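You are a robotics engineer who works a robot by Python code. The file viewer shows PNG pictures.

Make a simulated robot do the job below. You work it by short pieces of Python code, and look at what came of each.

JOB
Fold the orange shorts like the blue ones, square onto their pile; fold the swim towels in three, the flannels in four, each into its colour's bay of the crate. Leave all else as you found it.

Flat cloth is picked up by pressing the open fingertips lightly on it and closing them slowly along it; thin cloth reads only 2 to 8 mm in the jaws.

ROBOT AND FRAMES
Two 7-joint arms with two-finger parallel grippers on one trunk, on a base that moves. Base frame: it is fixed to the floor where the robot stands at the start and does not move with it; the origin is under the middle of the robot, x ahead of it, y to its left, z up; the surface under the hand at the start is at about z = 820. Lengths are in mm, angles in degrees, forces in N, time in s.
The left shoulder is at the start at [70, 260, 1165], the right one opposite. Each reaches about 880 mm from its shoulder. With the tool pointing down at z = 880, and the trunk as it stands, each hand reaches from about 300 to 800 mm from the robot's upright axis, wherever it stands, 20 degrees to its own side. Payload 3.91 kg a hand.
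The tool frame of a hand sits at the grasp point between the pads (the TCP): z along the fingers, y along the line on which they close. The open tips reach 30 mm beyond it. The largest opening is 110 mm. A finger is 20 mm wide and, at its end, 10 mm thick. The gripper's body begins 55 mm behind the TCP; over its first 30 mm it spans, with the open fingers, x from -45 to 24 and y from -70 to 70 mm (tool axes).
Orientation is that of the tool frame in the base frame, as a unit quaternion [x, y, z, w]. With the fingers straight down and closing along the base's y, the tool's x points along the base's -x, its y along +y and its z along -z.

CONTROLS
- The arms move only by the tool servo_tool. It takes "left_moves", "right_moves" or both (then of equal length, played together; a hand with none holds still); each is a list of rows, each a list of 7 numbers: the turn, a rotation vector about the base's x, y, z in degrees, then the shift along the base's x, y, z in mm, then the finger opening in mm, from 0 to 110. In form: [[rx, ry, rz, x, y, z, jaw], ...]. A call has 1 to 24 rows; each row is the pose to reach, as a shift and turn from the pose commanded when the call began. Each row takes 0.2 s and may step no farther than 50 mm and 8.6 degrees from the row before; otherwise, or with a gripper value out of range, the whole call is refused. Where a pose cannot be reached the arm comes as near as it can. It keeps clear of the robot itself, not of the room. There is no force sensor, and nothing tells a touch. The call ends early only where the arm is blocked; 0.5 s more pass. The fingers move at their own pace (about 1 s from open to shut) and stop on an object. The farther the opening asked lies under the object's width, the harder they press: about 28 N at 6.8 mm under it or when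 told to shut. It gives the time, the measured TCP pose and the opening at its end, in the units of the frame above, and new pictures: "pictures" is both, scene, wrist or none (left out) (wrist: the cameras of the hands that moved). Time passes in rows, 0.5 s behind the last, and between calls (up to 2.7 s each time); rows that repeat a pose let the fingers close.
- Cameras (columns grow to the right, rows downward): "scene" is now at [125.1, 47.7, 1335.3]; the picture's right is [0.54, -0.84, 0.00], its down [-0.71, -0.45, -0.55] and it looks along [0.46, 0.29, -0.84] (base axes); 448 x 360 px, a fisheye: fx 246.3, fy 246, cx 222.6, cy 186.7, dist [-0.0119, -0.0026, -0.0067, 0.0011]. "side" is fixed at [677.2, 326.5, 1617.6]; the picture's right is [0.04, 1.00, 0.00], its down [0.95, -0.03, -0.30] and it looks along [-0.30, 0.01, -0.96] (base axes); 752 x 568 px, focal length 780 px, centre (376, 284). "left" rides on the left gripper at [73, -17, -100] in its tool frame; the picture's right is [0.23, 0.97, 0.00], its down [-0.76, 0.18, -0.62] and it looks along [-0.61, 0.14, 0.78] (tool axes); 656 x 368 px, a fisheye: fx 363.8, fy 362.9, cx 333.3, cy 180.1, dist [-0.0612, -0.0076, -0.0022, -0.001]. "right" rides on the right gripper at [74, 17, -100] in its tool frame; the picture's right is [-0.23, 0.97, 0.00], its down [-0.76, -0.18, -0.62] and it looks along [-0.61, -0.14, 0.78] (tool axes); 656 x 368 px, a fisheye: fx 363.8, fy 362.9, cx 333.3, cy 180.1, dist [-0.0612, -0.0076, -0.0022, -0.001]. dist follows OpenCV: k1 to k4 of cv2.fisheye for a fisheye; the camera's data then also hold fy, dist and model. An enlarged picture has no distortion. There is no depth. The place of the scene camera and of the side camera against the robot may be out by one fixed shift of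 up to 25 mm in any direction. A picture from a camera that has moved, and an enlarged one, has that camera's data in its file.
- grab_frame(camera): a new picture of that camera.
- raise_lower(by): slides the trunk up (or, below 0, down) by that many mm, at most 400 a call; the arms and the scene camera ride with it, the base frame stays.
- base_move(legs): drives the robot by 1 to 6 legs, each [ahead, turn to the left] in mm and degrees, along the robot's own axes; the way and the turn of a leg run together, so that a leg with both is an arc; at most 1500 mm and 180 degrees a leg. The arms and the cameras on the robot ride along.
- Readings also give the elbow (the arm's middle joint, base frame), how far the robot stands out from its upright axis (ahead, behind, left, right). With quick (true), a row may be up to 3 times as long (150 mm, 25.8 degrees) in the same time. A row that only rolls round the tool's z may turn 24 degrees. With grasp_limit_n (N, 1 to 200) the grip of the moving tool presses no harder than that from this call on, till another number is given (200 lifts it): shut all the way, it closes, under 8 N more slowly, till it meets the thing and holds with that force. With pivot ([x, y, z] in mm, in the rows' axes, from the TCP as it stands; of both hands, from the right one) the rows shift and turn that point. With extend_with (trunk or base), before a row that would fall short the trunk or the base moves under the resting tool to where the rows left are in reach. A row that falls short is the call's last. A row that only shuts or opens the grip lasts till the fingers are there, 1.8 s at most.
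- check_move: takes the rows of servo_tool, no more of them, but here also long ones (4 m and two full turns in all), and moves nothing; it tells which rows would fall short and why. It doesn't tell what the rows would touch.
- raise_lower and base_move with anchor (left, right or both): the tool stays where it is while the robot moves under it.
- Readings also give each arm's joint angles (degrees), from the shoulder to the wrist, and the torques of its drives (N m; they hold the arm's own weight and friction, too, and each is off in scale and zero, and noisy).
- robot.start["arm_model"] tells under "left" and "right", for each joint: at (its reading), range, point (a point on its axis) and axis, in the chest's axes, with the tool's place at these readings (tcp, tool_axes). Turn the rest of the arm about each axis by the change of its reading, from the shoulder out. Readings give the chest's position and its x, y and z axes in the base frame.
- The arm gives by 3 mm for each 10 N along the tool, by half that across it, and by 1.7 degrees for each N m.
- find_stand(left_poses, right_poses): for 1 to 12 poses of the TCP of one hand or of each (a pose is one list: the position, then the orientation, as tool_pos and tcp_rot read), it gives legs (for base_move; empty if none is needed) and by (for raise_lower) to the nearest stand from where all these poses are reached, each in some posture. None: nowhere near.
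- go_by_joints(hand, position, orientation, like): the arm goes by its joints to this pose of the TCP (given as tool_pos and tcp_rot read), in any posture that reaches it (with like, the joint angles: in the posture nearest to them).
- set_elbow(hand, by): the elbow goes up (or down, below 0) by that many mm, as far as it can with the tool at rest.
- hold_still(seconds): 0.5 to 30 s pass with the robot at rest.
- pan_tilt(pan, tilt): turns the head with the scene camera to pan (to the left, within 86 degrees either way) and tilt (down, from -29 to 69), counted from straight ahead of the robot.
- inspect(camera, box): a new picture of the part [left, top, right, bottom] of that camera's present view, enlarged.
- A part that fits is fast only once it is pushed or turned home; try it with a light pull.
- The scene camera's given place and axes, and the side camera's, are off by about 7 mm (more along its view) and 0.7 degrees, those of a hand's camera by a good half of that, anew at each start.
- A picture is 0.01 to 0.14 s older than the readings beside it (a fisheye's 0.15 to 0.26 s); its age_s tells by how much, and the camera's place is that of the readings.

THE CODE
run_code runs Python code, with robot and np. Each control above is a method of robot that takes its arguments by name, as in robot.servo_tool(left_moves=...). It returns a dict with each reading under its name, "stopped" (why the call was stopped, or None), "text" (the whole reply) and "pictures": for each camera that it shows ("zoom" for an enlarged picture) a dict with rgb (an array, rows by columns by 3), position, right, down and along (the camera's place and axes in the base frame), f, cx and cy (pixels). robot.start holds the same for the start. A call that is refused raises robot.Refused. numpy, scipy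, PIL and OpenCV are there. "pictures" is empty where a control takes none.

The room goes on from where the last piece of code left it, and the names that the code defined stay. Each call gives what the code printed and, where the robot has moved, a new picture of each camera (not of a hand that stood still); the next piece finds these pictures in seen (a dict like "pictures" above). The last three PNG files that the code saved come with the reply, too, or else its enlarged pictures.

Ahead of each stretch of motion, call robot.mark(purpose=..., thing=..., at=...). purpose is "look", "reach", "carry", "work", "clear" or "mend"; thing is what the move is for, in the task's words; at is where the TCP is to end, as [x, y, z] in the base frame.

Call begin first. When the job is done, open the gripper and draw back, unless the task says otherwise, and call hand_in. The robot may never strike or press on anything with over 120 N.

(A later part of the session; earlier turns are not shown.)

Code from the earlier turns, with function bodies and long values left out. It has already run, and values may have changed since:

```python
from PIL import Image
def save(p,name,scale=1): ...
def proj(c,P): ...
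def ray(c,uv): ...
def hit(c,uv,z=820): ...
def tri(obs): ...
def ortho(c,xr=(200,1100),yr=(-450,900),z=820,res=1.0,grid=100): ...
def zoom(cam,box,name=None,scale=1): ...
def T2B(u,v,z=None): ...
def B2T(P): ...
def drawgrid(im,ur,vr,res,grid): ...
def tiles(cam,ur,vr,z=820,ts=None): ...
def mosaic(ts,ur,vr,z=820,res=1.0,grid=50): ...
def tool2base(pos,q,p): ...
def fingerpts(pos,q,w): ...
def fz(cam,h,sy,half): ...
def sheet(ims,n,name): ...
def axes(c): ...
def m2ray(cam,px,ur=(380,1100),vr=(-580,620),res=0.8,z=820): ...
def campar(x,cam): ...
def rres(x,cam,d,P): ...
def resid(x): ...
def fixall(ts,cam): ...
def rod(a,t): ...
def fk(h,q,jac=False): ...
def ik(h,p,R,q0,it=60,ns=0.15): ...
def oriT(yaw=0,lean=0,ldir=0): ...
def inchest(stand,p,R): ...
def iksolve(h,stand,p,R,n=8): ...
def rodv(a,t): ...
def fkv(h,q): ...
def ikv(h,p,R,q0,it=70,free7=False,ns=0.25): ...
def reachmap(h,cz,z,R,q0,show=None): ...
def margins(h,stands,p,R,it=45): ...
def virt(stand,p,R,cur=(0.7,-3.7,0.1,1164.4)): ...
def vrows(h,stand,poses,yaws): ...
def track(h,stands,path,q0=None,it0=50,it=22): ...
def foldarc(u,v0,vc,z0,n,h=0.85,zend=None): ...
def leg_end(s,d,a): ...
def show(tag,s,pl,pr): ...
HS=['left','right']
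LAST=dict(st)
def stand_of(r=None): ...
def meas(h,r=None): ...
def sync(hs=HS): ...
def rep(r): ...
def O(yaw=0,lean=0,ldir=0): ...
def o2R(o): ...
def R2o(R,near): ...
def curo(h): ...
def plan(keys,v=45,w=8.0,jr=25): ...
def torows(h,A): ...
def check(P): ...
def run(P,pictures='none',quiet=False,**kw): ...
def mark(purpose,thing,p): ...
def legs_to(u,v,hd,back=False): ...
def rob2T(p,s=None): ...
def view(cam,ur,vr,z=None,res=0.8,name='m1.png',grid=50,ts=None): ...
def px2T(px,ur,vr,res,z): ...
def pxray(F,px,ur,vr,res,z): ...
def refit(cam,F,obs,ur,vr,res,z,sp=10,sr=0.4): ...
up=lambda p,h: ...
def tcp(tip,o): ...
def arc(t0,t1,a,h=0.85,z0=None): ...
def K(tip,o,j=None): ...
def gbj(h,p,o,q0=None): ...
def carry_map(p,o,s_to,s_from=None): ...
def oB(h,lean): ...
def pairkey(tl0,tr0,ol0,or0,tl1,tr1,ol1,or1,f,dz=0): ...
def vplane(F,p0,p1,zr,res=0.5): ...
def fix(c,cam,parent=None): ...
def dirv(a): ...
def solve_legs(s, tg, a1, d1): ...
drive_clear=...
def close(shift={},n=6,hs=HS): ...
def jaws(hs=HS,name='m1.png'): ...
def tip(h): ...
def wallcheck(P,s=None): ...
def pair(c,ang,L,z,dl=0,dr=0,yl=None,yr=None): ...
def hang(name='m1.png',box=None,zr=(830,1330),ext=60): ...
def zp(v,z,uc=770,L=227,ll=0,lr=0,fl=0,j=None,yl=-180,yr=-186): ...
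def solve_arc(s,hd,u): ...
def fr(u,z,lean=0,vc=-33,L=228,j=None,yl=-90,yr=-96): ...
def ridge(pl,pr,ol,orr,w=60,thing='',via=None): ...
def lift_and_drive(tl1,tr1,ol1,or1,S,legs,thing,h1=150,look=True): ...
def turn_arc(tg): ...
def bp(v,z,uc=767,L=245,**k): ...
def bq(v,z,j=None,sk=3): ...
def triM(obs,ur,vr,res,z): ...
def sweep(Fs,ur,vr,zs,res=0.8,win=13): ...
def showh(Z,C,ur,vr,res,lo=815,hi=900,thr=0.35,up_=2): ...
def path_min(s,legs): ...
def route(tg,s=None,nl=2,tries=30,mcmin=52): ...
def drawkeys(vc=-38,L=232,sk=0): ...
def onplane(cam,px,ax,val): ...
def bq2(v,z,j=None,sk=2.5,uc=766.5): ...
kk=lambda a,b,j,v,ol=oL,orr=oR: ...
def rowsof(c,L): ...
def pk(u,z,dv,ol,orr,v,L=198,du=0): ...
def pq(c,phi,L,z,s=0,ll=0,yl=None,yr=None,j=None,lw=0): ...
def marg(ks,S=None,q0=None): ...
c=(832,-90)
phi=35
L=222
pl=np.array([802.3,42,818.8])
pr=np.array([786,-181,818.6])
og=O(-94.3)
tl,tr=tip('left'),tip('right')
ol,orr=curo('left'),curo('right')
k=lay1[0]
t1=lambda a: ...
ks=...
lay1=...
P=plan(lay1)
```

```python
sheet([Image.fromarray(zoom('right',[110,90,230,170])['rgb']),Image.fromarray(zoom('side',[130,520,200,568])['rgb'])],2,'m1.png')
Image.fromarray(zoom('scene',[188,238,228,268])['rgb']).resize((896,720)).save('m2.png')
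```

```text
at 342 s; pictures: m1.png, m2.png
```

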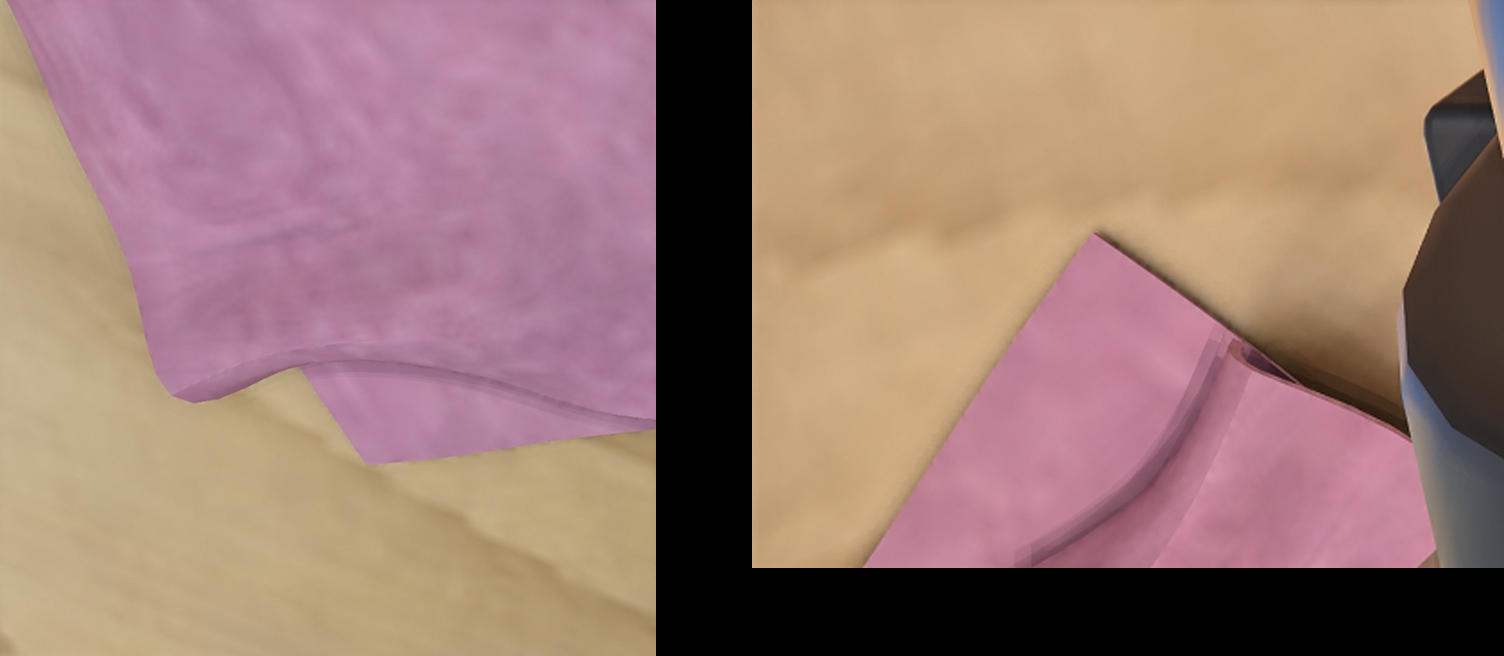

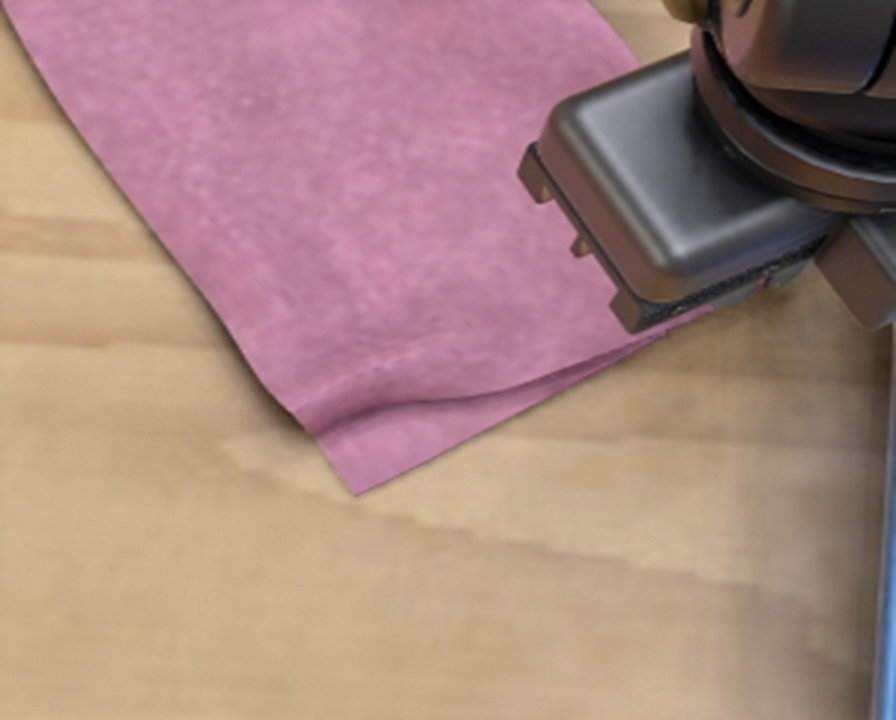

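```python
c2=(832.7,-90);LL=10
def p2(phi,L,z,ll,yl,yr,j,cc=c2,s=0): return pq(cc,phi,L,z,s,ll,yl,yr,j)
ks=[dict(pq(c,phi,L,829,-46,lw=7,j=12),n=2.5),dict(pq(c,phi,L,850,-48,lw=4,j=14),v=14),
    dict(p2(48,222,880,3,-132,-160,22,(850,-115)),v=30),dict(p2(80,205,885,6,-100,-192,36,(838,-97)),v=40),dict(p2(110,155,878,9,-70,-220,46),v=35),dict(p2(127,97,860,LL,-53,-233,50),v=25)]
P=plan(ks)
if check(P):
    mark('reach','pink flannel',P['left'][-1][:3]);run(P)
    FA,im1=view('left',(660,1000),(-240,70),z=822.5,name=None,res=0.55,grid=20)
    FB,im2=view('right',(660,1000),(-240,70),z=822.5,name=None,res=0.55,grid=20)
    FS2,im=view('scene',(660,1000),(-240,70),z=822.5,name=None,res=0.55,grid=20)
    sheet([im1,im2,im],3,'m1.png')
```

```text
check(17 rows): every row is in reach
t 346.6 stand [ 450.4 -186.2    4.8 1395. ]
  left [801.  -49.  889.2] err [ 0.6 -1.9 -0.3] ang 0.2 w 49.8 q [  61   22 -106  110  -61  -39  112]
  right [ 865.4 -130.8  889.4] err [ 0.4  2.  -0.1] ang 0.4 w 50.6 q [  64    2 -101   79  -66  -16   41]
at 347 s; pictures: scene, right, left, side, m1.png
```

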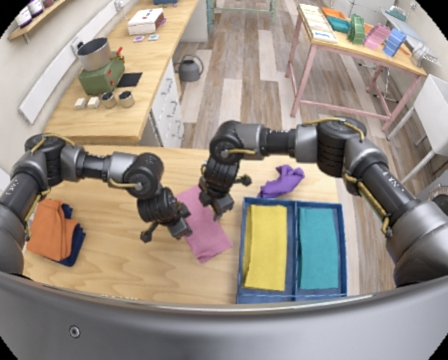

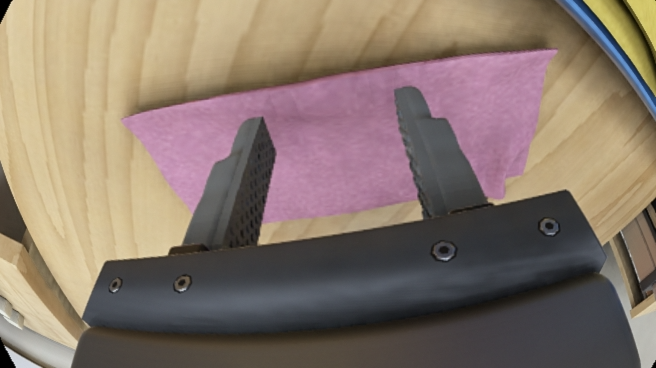

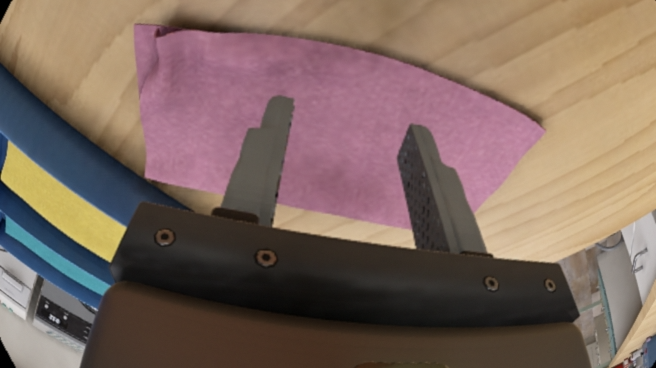

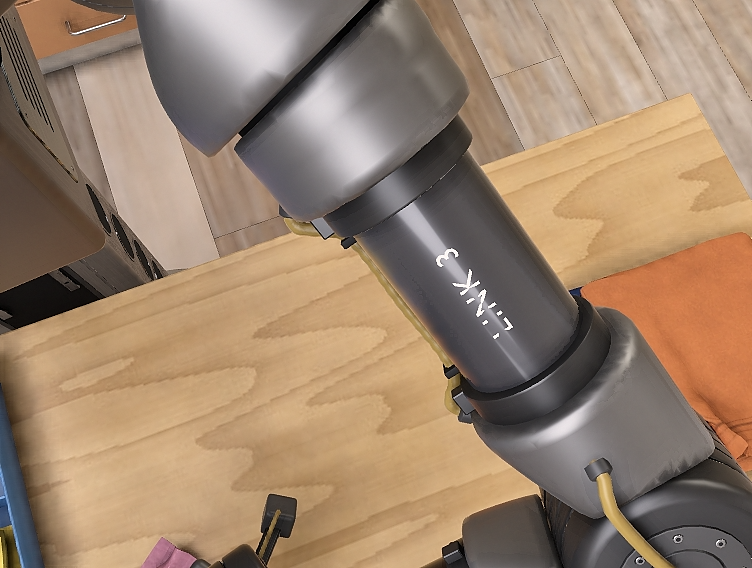

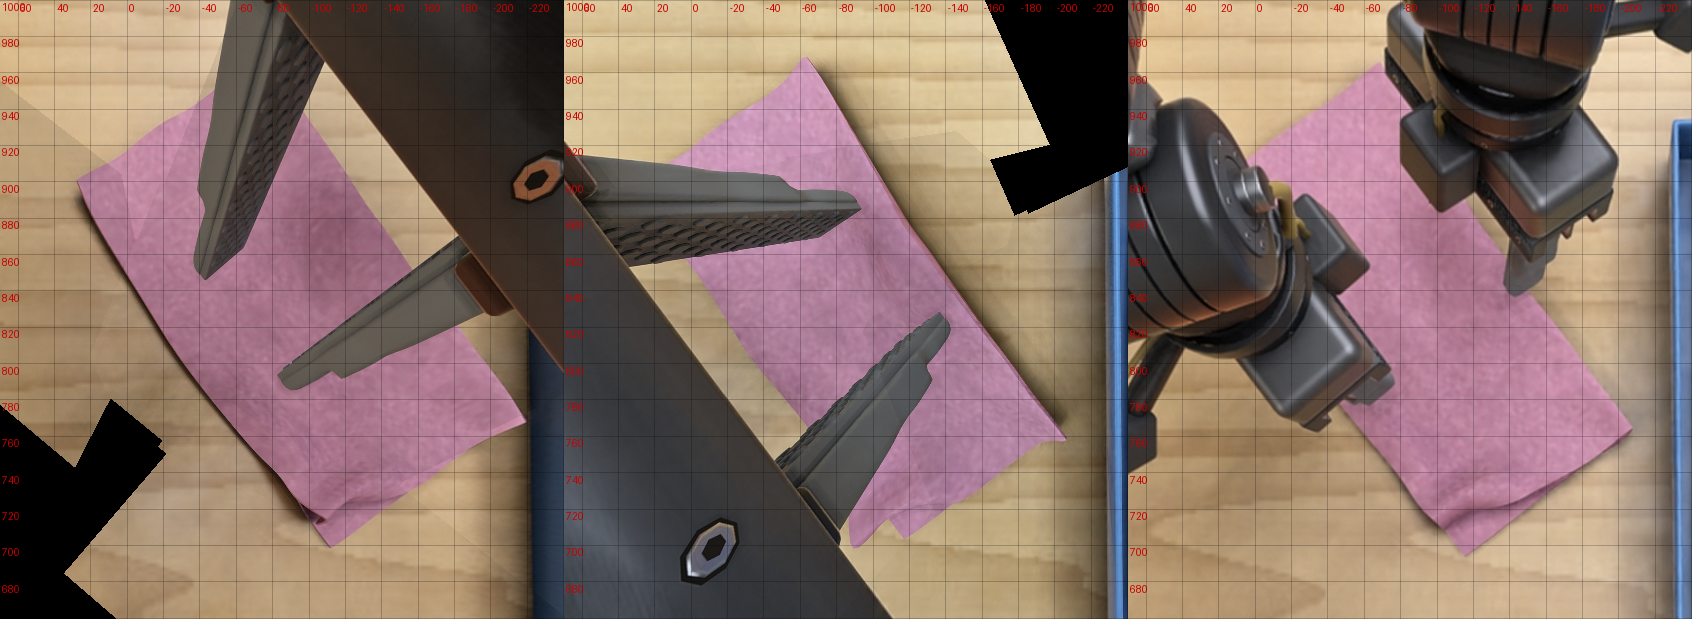

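```python
sheet([Image.fromarray(zoom('left',[125,10,205,70])['rgb']),Image.fromarray(zoom('left',[150,10,400,70])['rgb'])],2,'m1.png')
```

```text
at 347 s; pictures: m1.png
```

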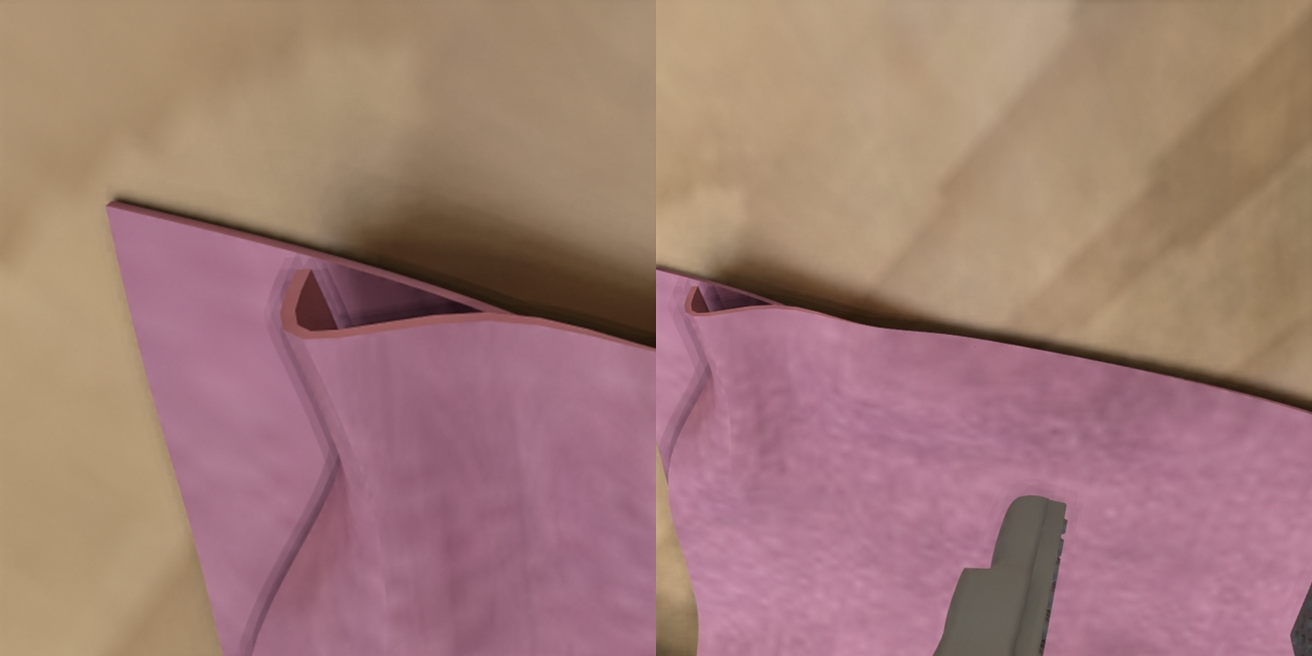

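```python
c2=(828.2,-89.3);ph2=124.4;L2=93;LL=8
kk=lambda z,j=50:pq(c2,ph2,L2,z,0,LL,ph2-180,ph2-360,j)
ks=[dict(kk(831),v=18),dict(kk(820.3),v=5)]
P=plan(ks)
for h,e in (('left',[0,1.5,0]),('right',[0,-1.5,0])): P[h][:,:3]+=e
if check(P):
    mark('reach','pink flannel',P['left'][-1][:3]);run(P)
    mark('work','pink flannel',P['left'][-1][:3]);close({'left':[0,0,0.5],'right':[0,0,0.5]},n=7)
    sheet([Image.fromarray(zoom('left',[170,0,490,240])['rgb']),Image.fromarray(zoom('right',[170,0,490,240])['rgb'])],2,'m1.png')
    FA,im1=view('left',(660,1000),(-240,70),z=822.5,name=None,res=0.55,grid=20)
    FB,im2=view('right',(660,1000),(-240,70),z=822.5,name=None,res=0.55,grid=20)
    sheet([im1,im2],2,'m2.png')
```

```text
check(4 rows): every row is in reach
t 347.7 stand [ 450.4 -186.2    4.8 1395.3]
  left [800.6 -47.9 853.5] err [ 1.  -1.9  3.5] ang 0.2 w 49.7 q [  58   21 -108  103  -58  -38  103]
  right [ 858.1 -133.5  852. ] err [ 1.3 -0.9  2. ] ang 0.3 w 50.6 q [  60    0 -103   73  -63  -19   41]
t 355.7 stand [ 450.4 -186.2    4.8 1395. ]
  left [802.1 -48.  854. ] err [ 2.6 -2.   3.5] ang 0.7 w 8.2 q [  58   21 -107  103  -57  -37  102]
  right [ 857.9 -133.4  851.8] err [ 1.1 -0.8  1.3] ang 0.4 w 3.3 q [  60    0 -103   74  -63  -20   41]
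at 356 s; pictures: scene, right, left, side, m1.png, m2.png
```

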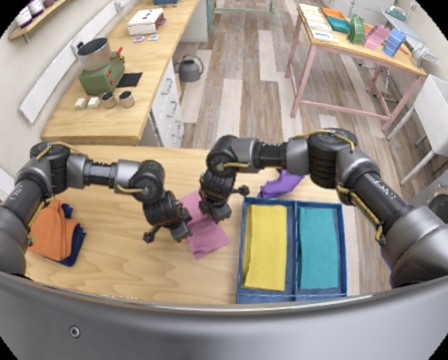

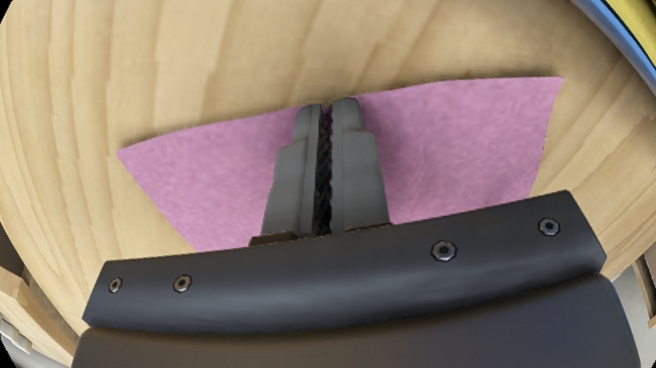

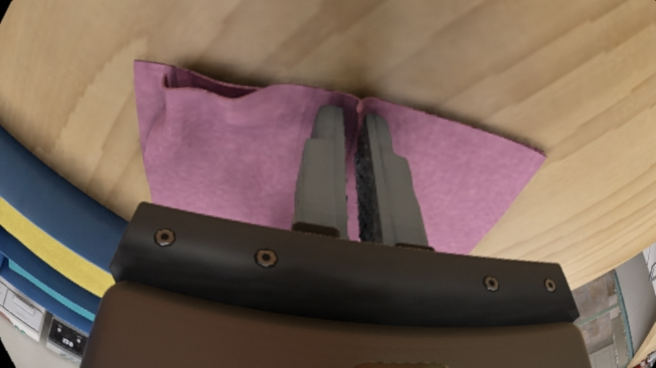

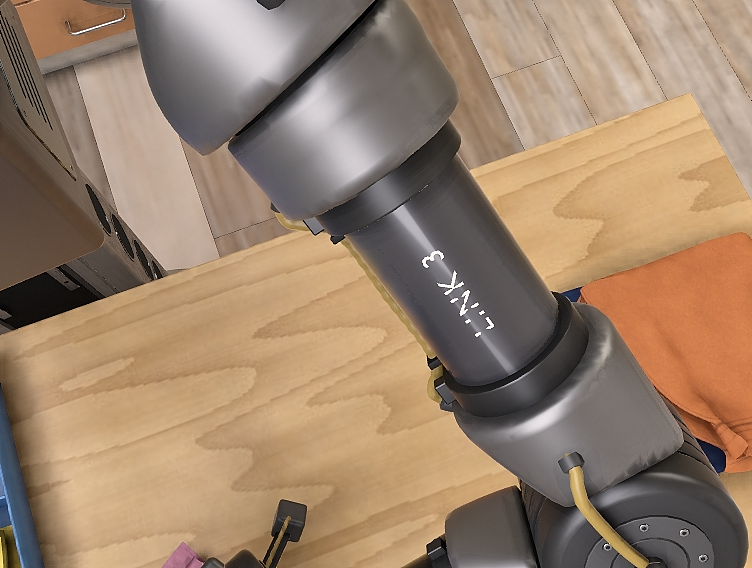

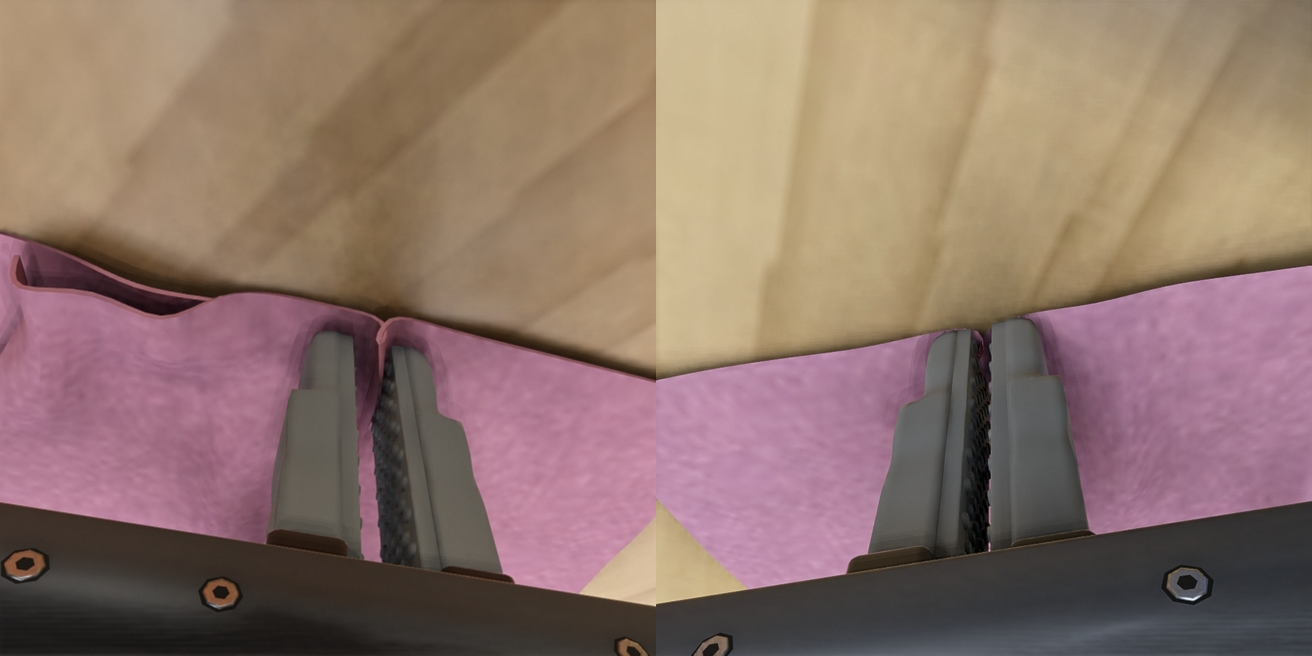

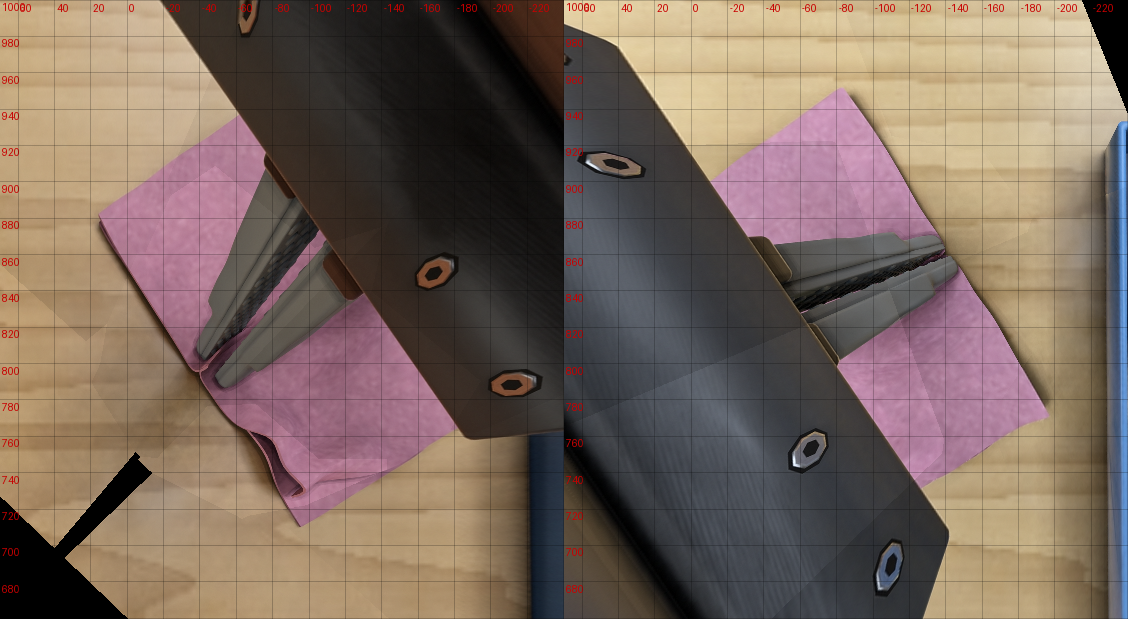

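```python
cb=(535,-315)
kb=lambda u,z,lw=8,j=None,cv=-315,L=93:pq((u,cv),90,L,z,0,8,-90,-270,j,lw)
layb=[kb(495,1000),kb(470,940),kb(520,905),kb(577,830),kb(580,900)]
s0=stand_of();c_=[];LG=[]
for hd in range(-40,-14,4):
  for u in (160,190,220,250):
    l=solve_arc(s0,hd,u);e=leg_end(s0,*l);ee,ml,mc,bk=path_min(s0,np.array([l]))
    if ml>=325 and mc>=48: c_.append(e);LG.append(l)
res=[];qq=[]
for h in HS:
    m,q=track(h,c_,[(k[h][0],o2R(k[h][1])) for k in layb],q0=LAST[h+'_joint angles']);res.append(m);qq.append(q)
M=np.minimum(*res).min(0)
for i in np.argsort(-M)[:10]: print(np.round(c_[i]),LG[i],res[0][:,i].round(),res[1][:,i].round(),qq[0][0,i].round(),qq[1][0,i].round())
```

```text
[ 160. -147.  -20. 1395.] [-295.3, -24.8] [27. 25. 29. 30. 28.] [26. 27. 27. 26. 24.] [  90.    4. -114.  115.  -57.   -9.  127.] [  93.   13. -118.  112.  -58.    2.   76.]
[ 190. -142.  -24. 1395.] [-266.9, -28.8] [23. 25. 29. 32. 28.] [26. 27. 27. 24. 24.] [  89.    4. -115.  121.  -57.  -14.  136.] [  93.   11. -118.  115.  -58.    1.   77.]
[ 160. -158.  -16. 1395.] [-293.4, -20.8] [25. 23. 26. 26. 27.] [26. 27. 28. 29. 25.] [  90.    2. -114.  113.  -57.   -7.  124.] [  92.   16. -118.  116.  -58.   -0.   80.]
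[ 190. -151.  -20. 1395.] [-264.7, -24.8] [24. 22. 28. 30. 27.] [25. 27. 27. 29. 25.] [  89.    1. -114.  119.  -57.  -12.  133.] [  92.   14. -118.  119.  -58.   -2.   81.]
[ 160. -137.  -24. 1395.] [-297.6, -28.8] [27. 27. 30. 32. 28.] [26. 27. 27. 21. 23.] [  90.    7. -114.  117.  -56.  -10.  130.] [  93.   10. -118.  108.  -58.    5.   72.]
[ 190. -161.  -16. 1395.] [-263.1, -20.8] [22. 20. 25. 27. 27.] [22. 24. 27. 29. 25.] [  89.   -1. -114.  117.  -57.  -11.  130.] [  92.   17. -118.  122.  -58.   -4.   85.]
[ 190. -133.  -28. 1395.] [-269.5, -32.8] [21. 26. 29. 32. 28.] [26. 27. 26. 20. 23.] [  90.    6. -115.  123.  -57.  -15.  140.] [  93.    8. -118.  111.  -58.    3.   73.]
[ 220. -155.  -20. 1395.] [-234.2, -24.8] [21. 19. 26. 30. 27.] [19. 22. 27. 29. 25.] [  89.   -2. -114.  123.  -58.  -15.  140.] [  92.   14. -119.  125.  -58.   -5.   86.]
[ 220. -147.  -24. 1395.] [-236.1, -28.8] [19. 21. 28. 31. 27.] [23. 25. 27. 27. 24.] [  89.    0. -115.  125.  -58.  -17.  143.] [  92.   11. -118.  121.  -58.   -3.   82.]
[ 220. -139.  -28. 1395.] [-238.4, -32.8] [17. 23. 28. 31. 27.] [26. 26. 26. 23. 23.] [  89.    2. -116.  127.  -58.  -18.  146.] [  93.    8. -118.  117.  -58.   -0.   77.]
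at 356 s; pictures: none, as the robot has not moved
```

```python
legs=[[-239,-24.8]];SC=leg_end(stand_of(),*legs[0])
k=kb(500,1000,lw=4);tl,tr=tip('left'),tip('right');ol,orr=curo('left'),curo('right');print(np.linalg.norm(tl-tr))
aL=carry_map(t1(k['left']),k['left'][1],SC);aR=carry_map(t1(k['right']),k['right'][1],SC)
ks=[dict(left=K(up(tl,30),ol),right=K(up(tr,30),orr),v=16),dict(left=K(up(tl,100),ol),right=K(up(tr,100),orr),v=28),
    dict(pairkey(up(tl,100),up(tr,100),ol,orr,aL[0],aR[0],aL[1],aR[1],0.45,22),v=28),dict(left=K(*aL),right=K(*aR),v=24)]
P=plan(ks)
if check(P) and drive_clear(legs):
    mark('carry','pink flannel',k['left'][0]);run(P)
    if min(LAST[h+'_width'] for h in HS)>1.5:
        r=robot.base_move(legs=legs);rep(r);sync();print(tip('left'),tip('right'),curo('left'),curo('right'))
    sheet([Image.fromarray(zoom('left',[230,0,450,200])['rgb']),Image.fromarray(zoom('right',[220,0,440,200])['rgb'])],2,'m1.png')
    view('scene',(420,700),(-480,-150),z=822,name='m2.png',res=0.55,grid=20)
```

```text
95.49038345320074
check(11 rows): every row is in reach
clearance: wall 426, legs 345 (need 320), column 68; ends at [ 215. -155.  -20. 1395.]
t 359.2 stand [ 450.4 -186.2    4.8 1395.3]
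  left [ 759.1 -165.9 1028.7] err [ 2.4 -0.6 -0.9] ang 0.3 w 4.4 q [  84   -2 -108  123  -69  -19  142]
  right [ 799.1 -258.7 1030.6] err [-0.1 -1.4  1. ] ang 0.1 w 3.3 q [  84   18 -108  126  -69  -11   86]
t 361.5 stand [ 219.5 -156.9  -20.1 1395.3]
  left [ 502.4 -266.4 1029.8] err [-254.2 -101.     0.2] ang 24.8 w 4.3 q [  84   -2 -108  123  -69  -19  142]
  right [ 501.  -366.6 1031.5] err [-298.2 -109.3    1.9] ang 24.8 w 3.3 q [  84   18 -108  126  -69  -12   86]
[ 500.4 -270.5 1000.2] [ 499.1 -362.4 1001.9] [-90.   -3.9  -7.9] [-269.9   -3.6    8.1]
at 363 s; pictures: scene, right, left, side, m1.png, m2.png
```

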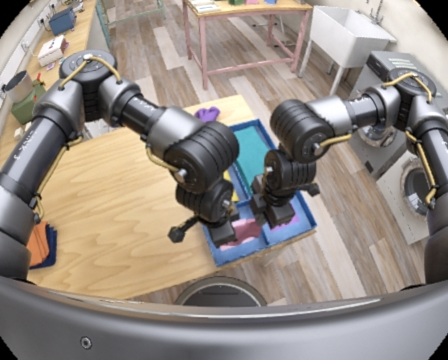

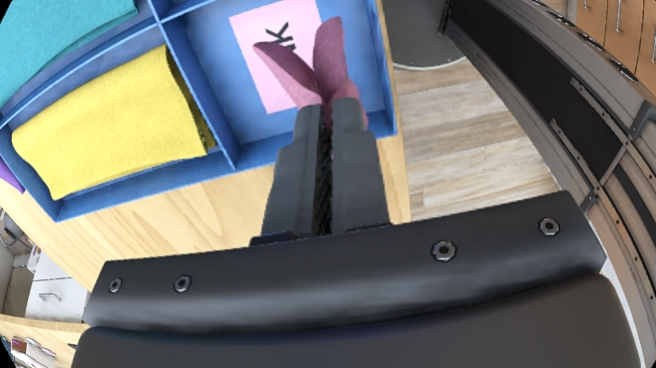

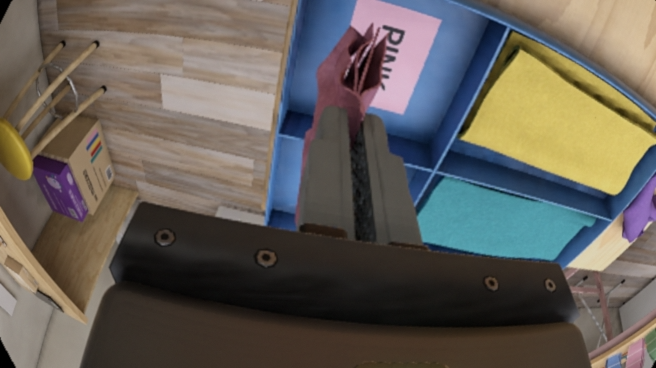

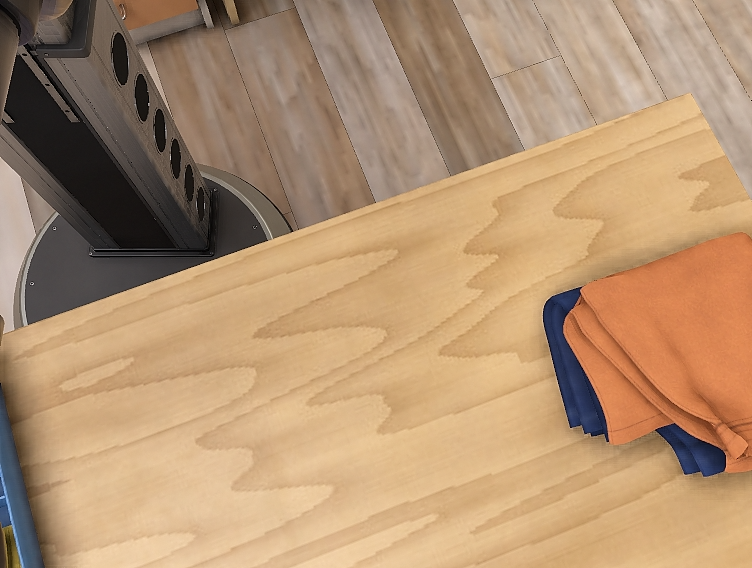

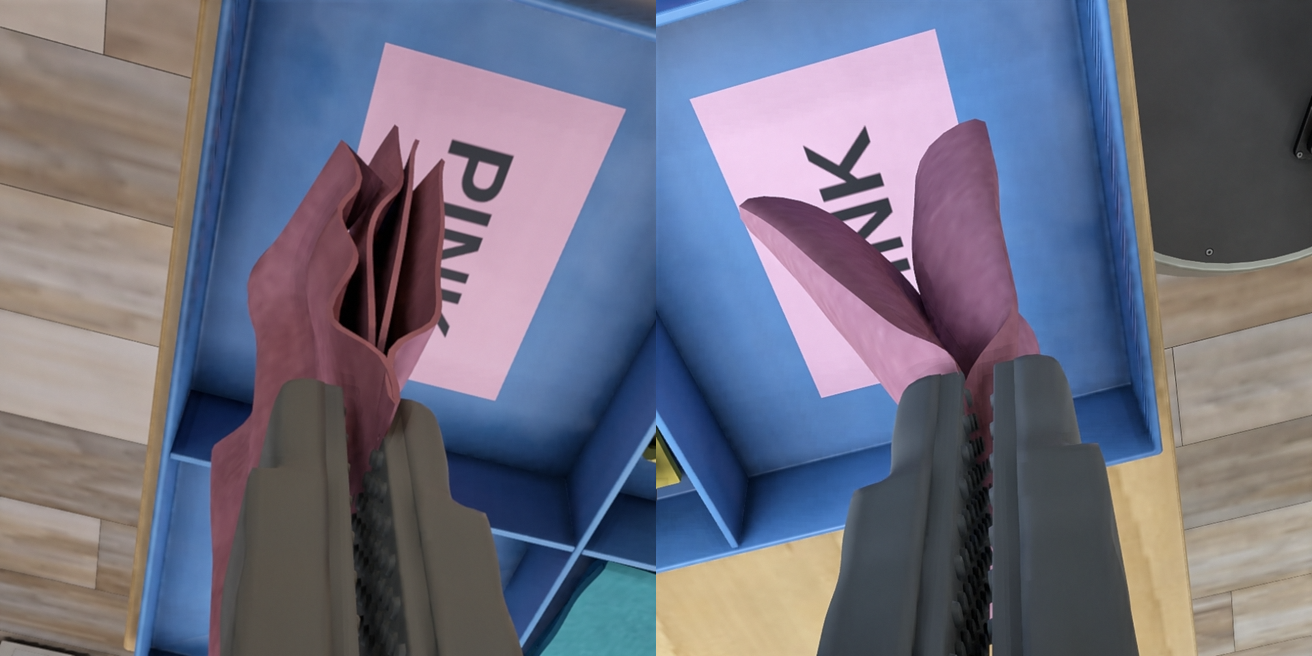

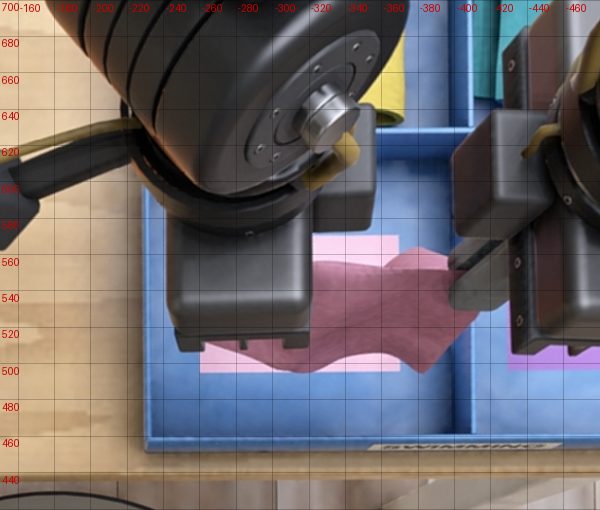

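```python
def corners(cam,box,pxs,R=102):
    c=fix(zoom(cam,box),cam,robot.grab_frame(camera=cam)['pictures'][cam]);p=np.array(B2T(c['position']));m=meas(cam);t=m[0]+30*m[1].apply([0,0,1])
    out=[]
    for px in pxs:
        d=np.array(B2T(np.array(c['position'])+ray(c,px)))-p;b=d@(p-t);q=(p-t)@(p-t)-R*R;s=-b+np.sqrt(b*b-q);out.append(p+s*d)
    print(cam,t.round(),np.round(out))
corners('right',[220,0,440,200],[(86,205),(319,120)])
corners('left',[230,0,450,200],[(343,141),(396,125),(417,140),(443,159)])
```

```text
right [ 499. -362. 1002.] [[ 548. -373.  913.]
 [ 493. -373.  901.]]
left [ 500. -270. 1000.] [[ 492. -262.  899.]
 [ 503. -255.  899.]
 [ 508. -257.  899.]
 [ 515. -259.  900.]]
at 363 s; pictures: 1160_zoom.png, 1162_zoom.png
```

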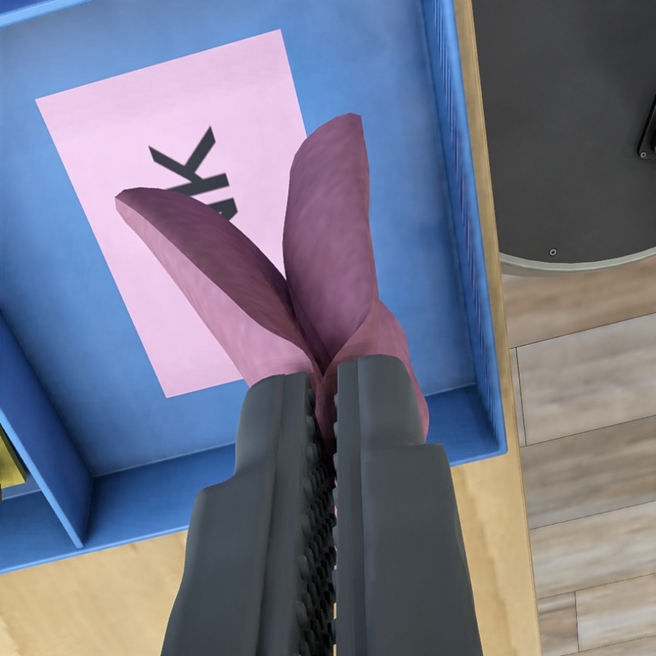

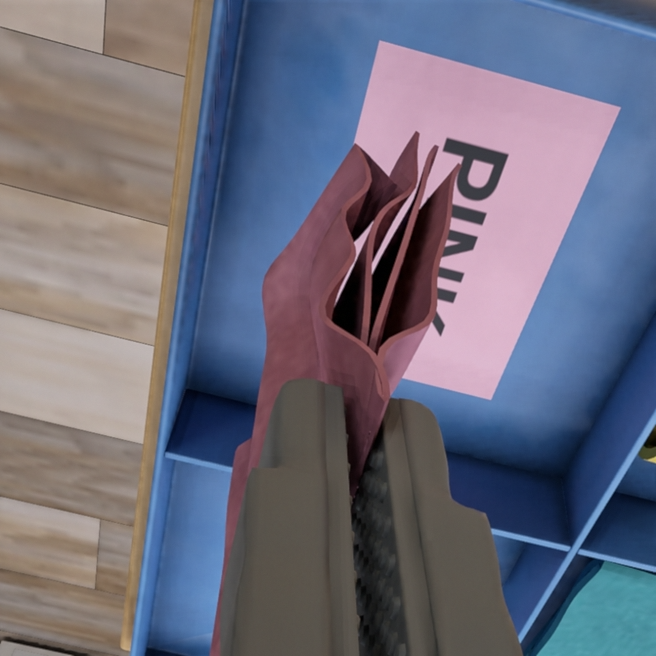

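```python
kb=lambda u,z,lw=0,j=None,cv=-316,L=93:pq((u,cv),90,L,z,0,8,-90,-270,j,lw)
ks=[dict(kb(545,992,2),v=22),dict(kb(553,952,1),v=16),dict(kb(578,938,0),v=12),dict(kb(604,934,0),v=9)]
P=plan(ks)
if check(P):
    mark('carry','pink flannel',P['left'][-1][:3]);run(P)
    sheet([Image.fromarray(zoom('left',[230,0,450,200])['rgb']),Image.fromarray(zoom('right',[220,0,440,200])['rgb'])],2,'m1.png')
```

```text
check(10 rows): every row is in reach
t 366.2 stand [ 219.7 -157.   -20.1 1395.5]
  left [ 607.5 -263.4  962.3] err [ 3.5  1.9 -1.4] ang 0.3 w 4.3 q [  79    7 -113  106  -61  -21  116]
  right [ 605.8 -365.1  961.5] err [ 1.8  1.6 -2.2] ang 0.5 w 3.3 q [  78   13 -109   99  -63  -11   63]
at 366 s; pictures: scene, right, left, side, m1.png
```

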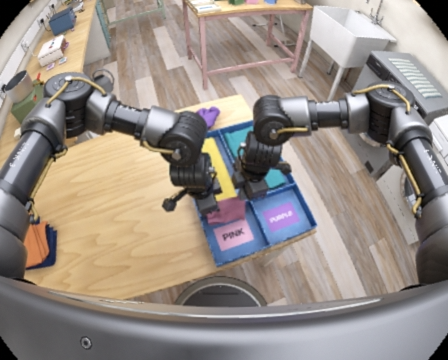

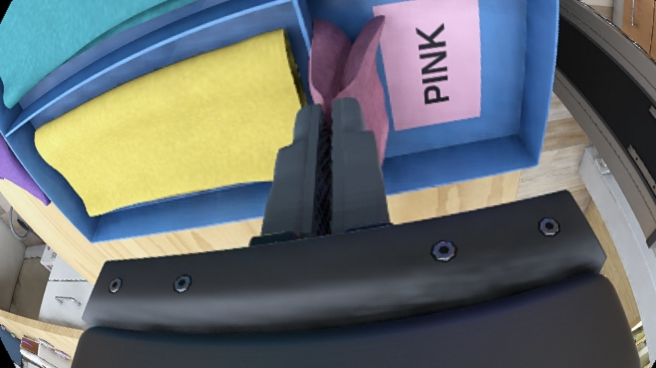

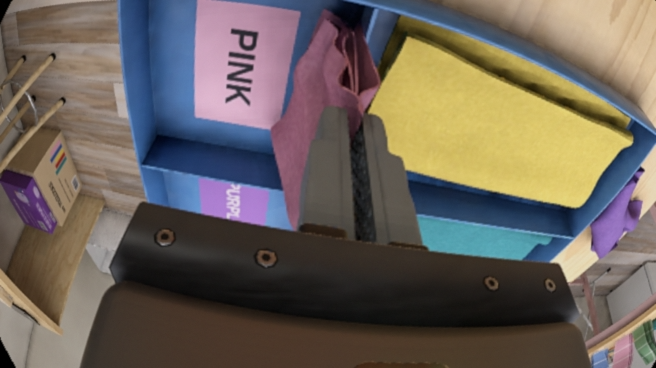

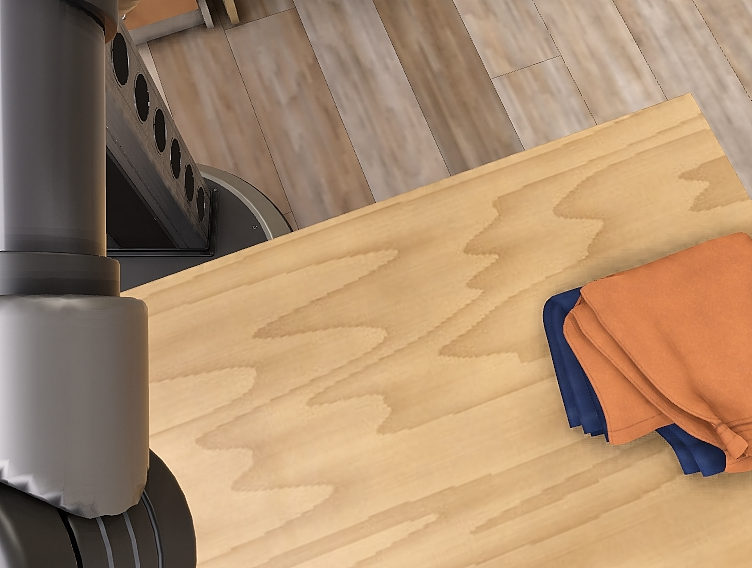

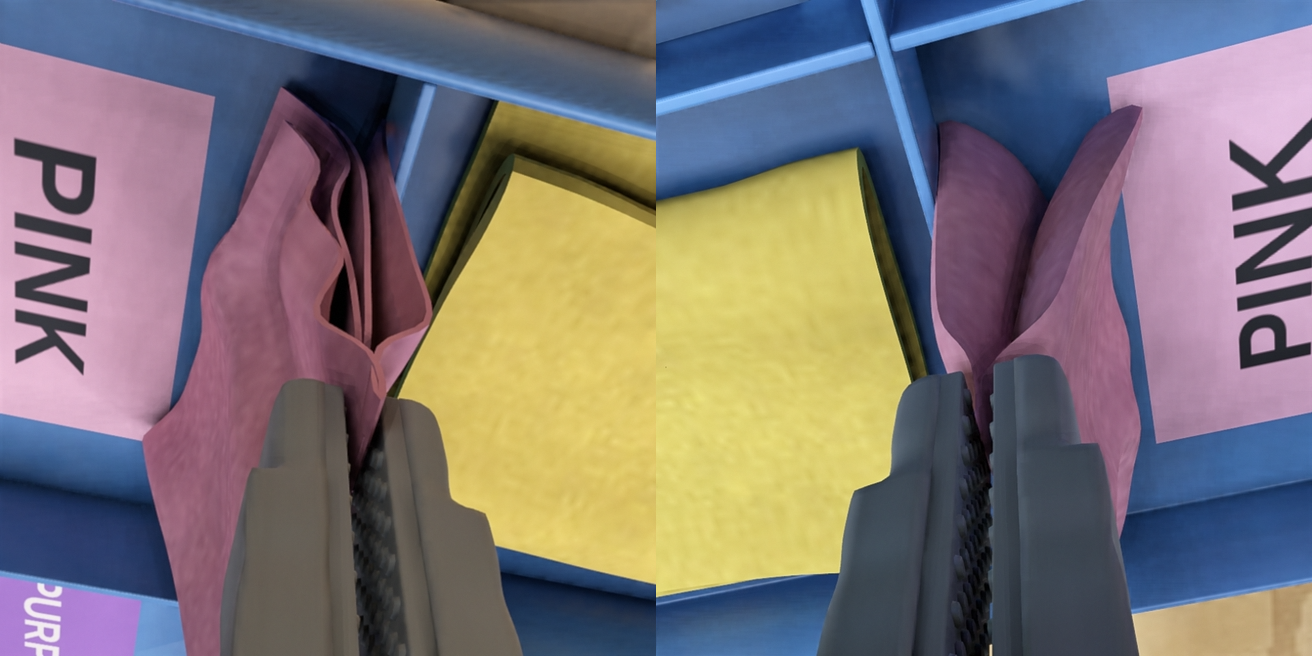

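```python
def kk2(l,r,j=None,cv=-316,L=93):
    dv=np.sqrt(L*L-(l[0]-r[0])**2-(l[1]-r[1])**2)/2
    return dict(left=K((l[0],cv+dv,l[1]),np.array([-90,l[2],-8.]),j),right=K((r[0],cv-dv,r[1]),np.array([-270,r[2],8.]),j))
W=[((599,928,3),(584,932,8),10),((586,919,6),(563,927,14),12),((561,906,8),(534,918,15),14),((531,882,8),(505,896,15),16),((508,857,8),(493,865,12),16),((490,834,8),(490,834,8),12)]
P=plan([dict(kk2(l,r),v=v) for l,r,v in W])
if check(P):
    mark('work','pink flannel',P['left'][-1][:3]);run(P)
    sheet([Image.fromarray(zoom('left',[300,30,600,280])['rgb']),Image.fromarray(zoom('right',[80,30,380,280])['rgb'])],2,'m1.png')
    FA,im1=view('left',(440,640),(-420,-210),z=826,name=None,res=0.4,grid=20)
    FB,im2=view('right',(440,640),(-420,-210),z=826,name=None,res=0.4,grid=20)
    FS2,im=view('scene',(440,640),(-420,-210),z=826,name=None,res=0.4,grid=20)
    sheet([im1,im2,im],3,'m2.png')
```

```text
check(14 rows): every row is in reach
t 369.5 stand [ 219.7 -157.   -20.1 1395.1]
  left [ 489.3 -262.5  864.2] err [3.5 2.9 0.8] ang 0.3 w 4.4 q [  63   -8 -124  102  -65  -43  131]
  right [ 488.1 -366.6  861.8] err [ 2.3  0.1 -1.6] ang 0.2 w 3.3 q [  62   20 -118  111  -49  -41   59]
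at 370 s; pictures: scene, right, left, side, m1.png, m2.png
```

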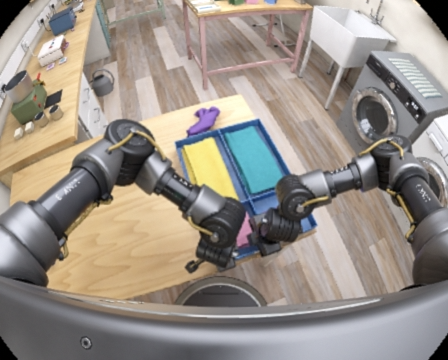

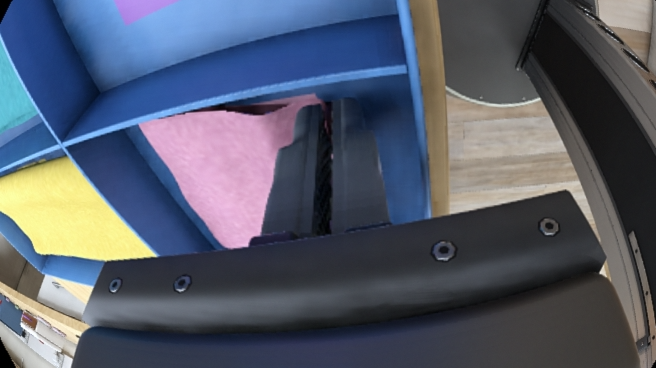

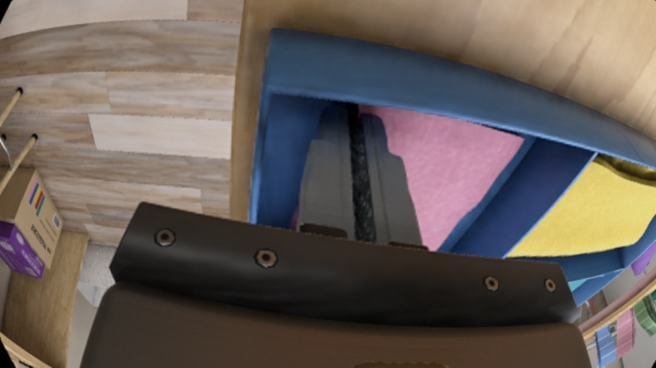

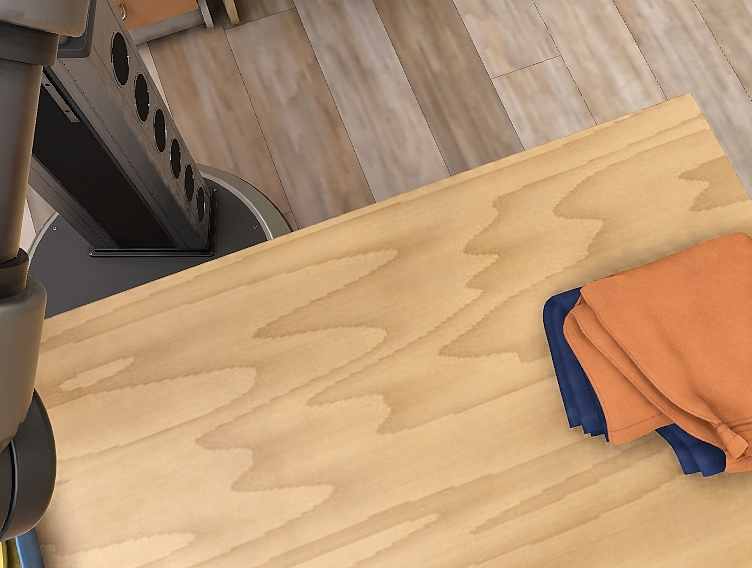

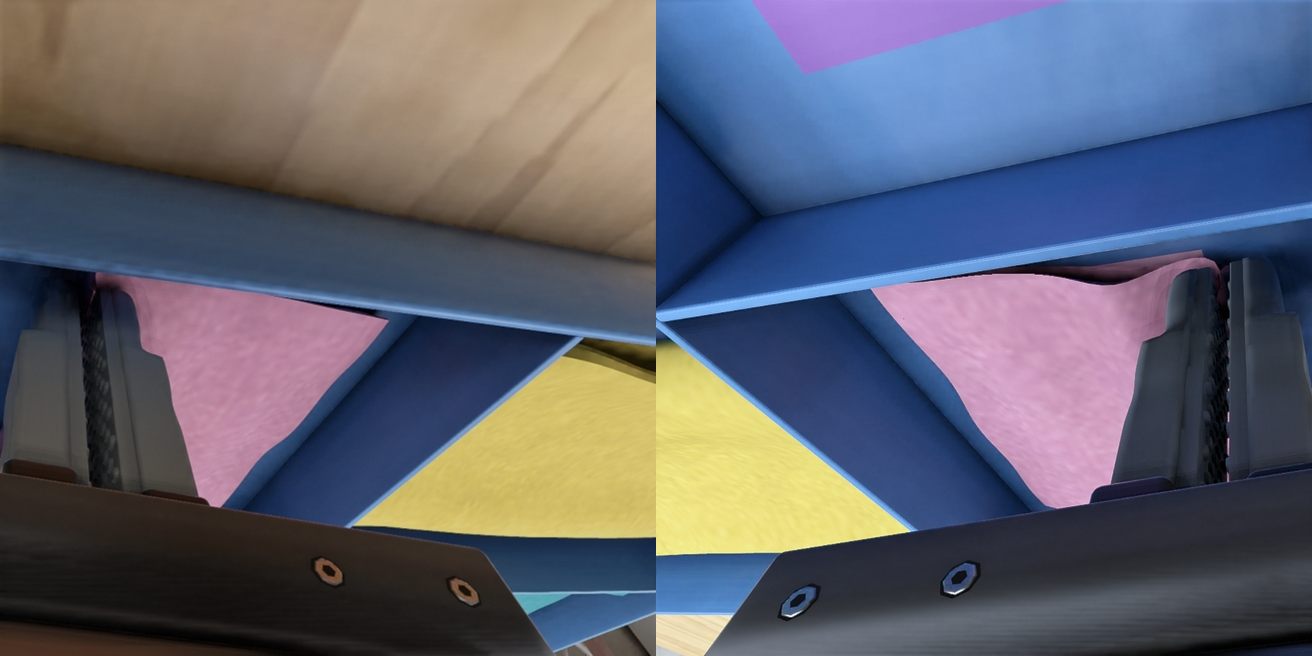

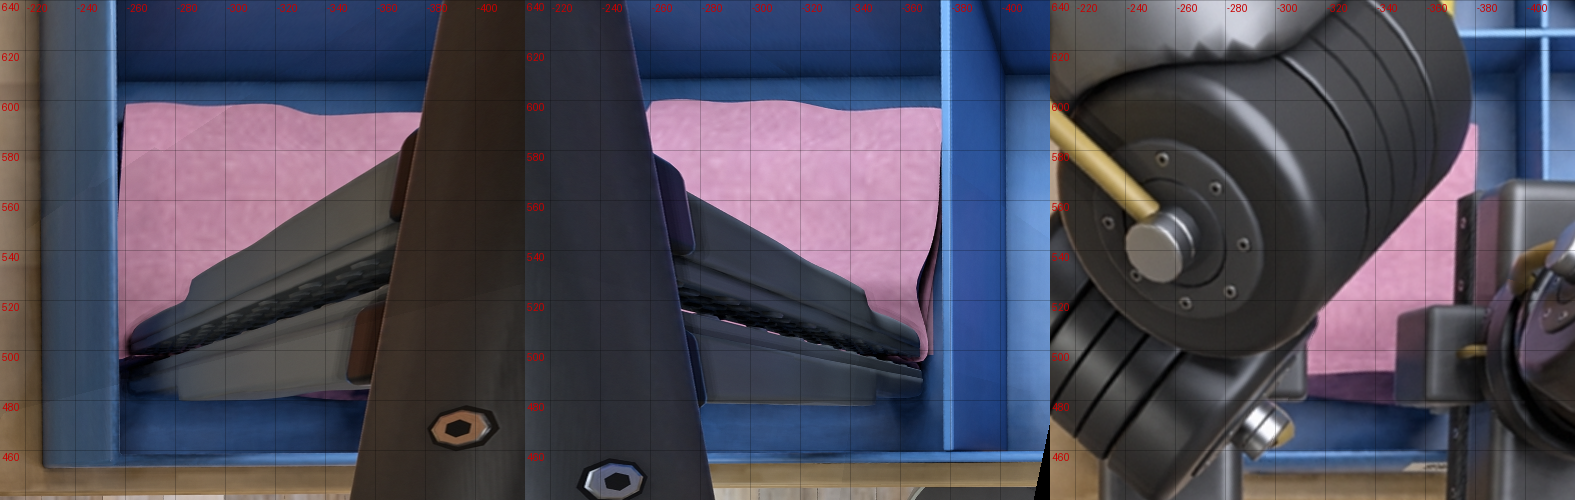

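```python
sheet([Image.fromarray(zoom('right',[230,70,350,150])['rgb']),Image.fromarray(zoom('right',[125,70,245,150])['rgb'])],2,'m1.png')
sheet([Image.fromarray(zoom('left',[320,80,440,160])['rgb']),Image.fromarray(zoom('left',[430,90,550,170])['rgb'])],2,'m2.png')
Image.fromarray(zoom('scene',[225,215,275,260])['rgb']).resize((896,720)).save('m3.png')
```

```text
at 370 s; pictures: m1.png, m2.png, m3.png
```

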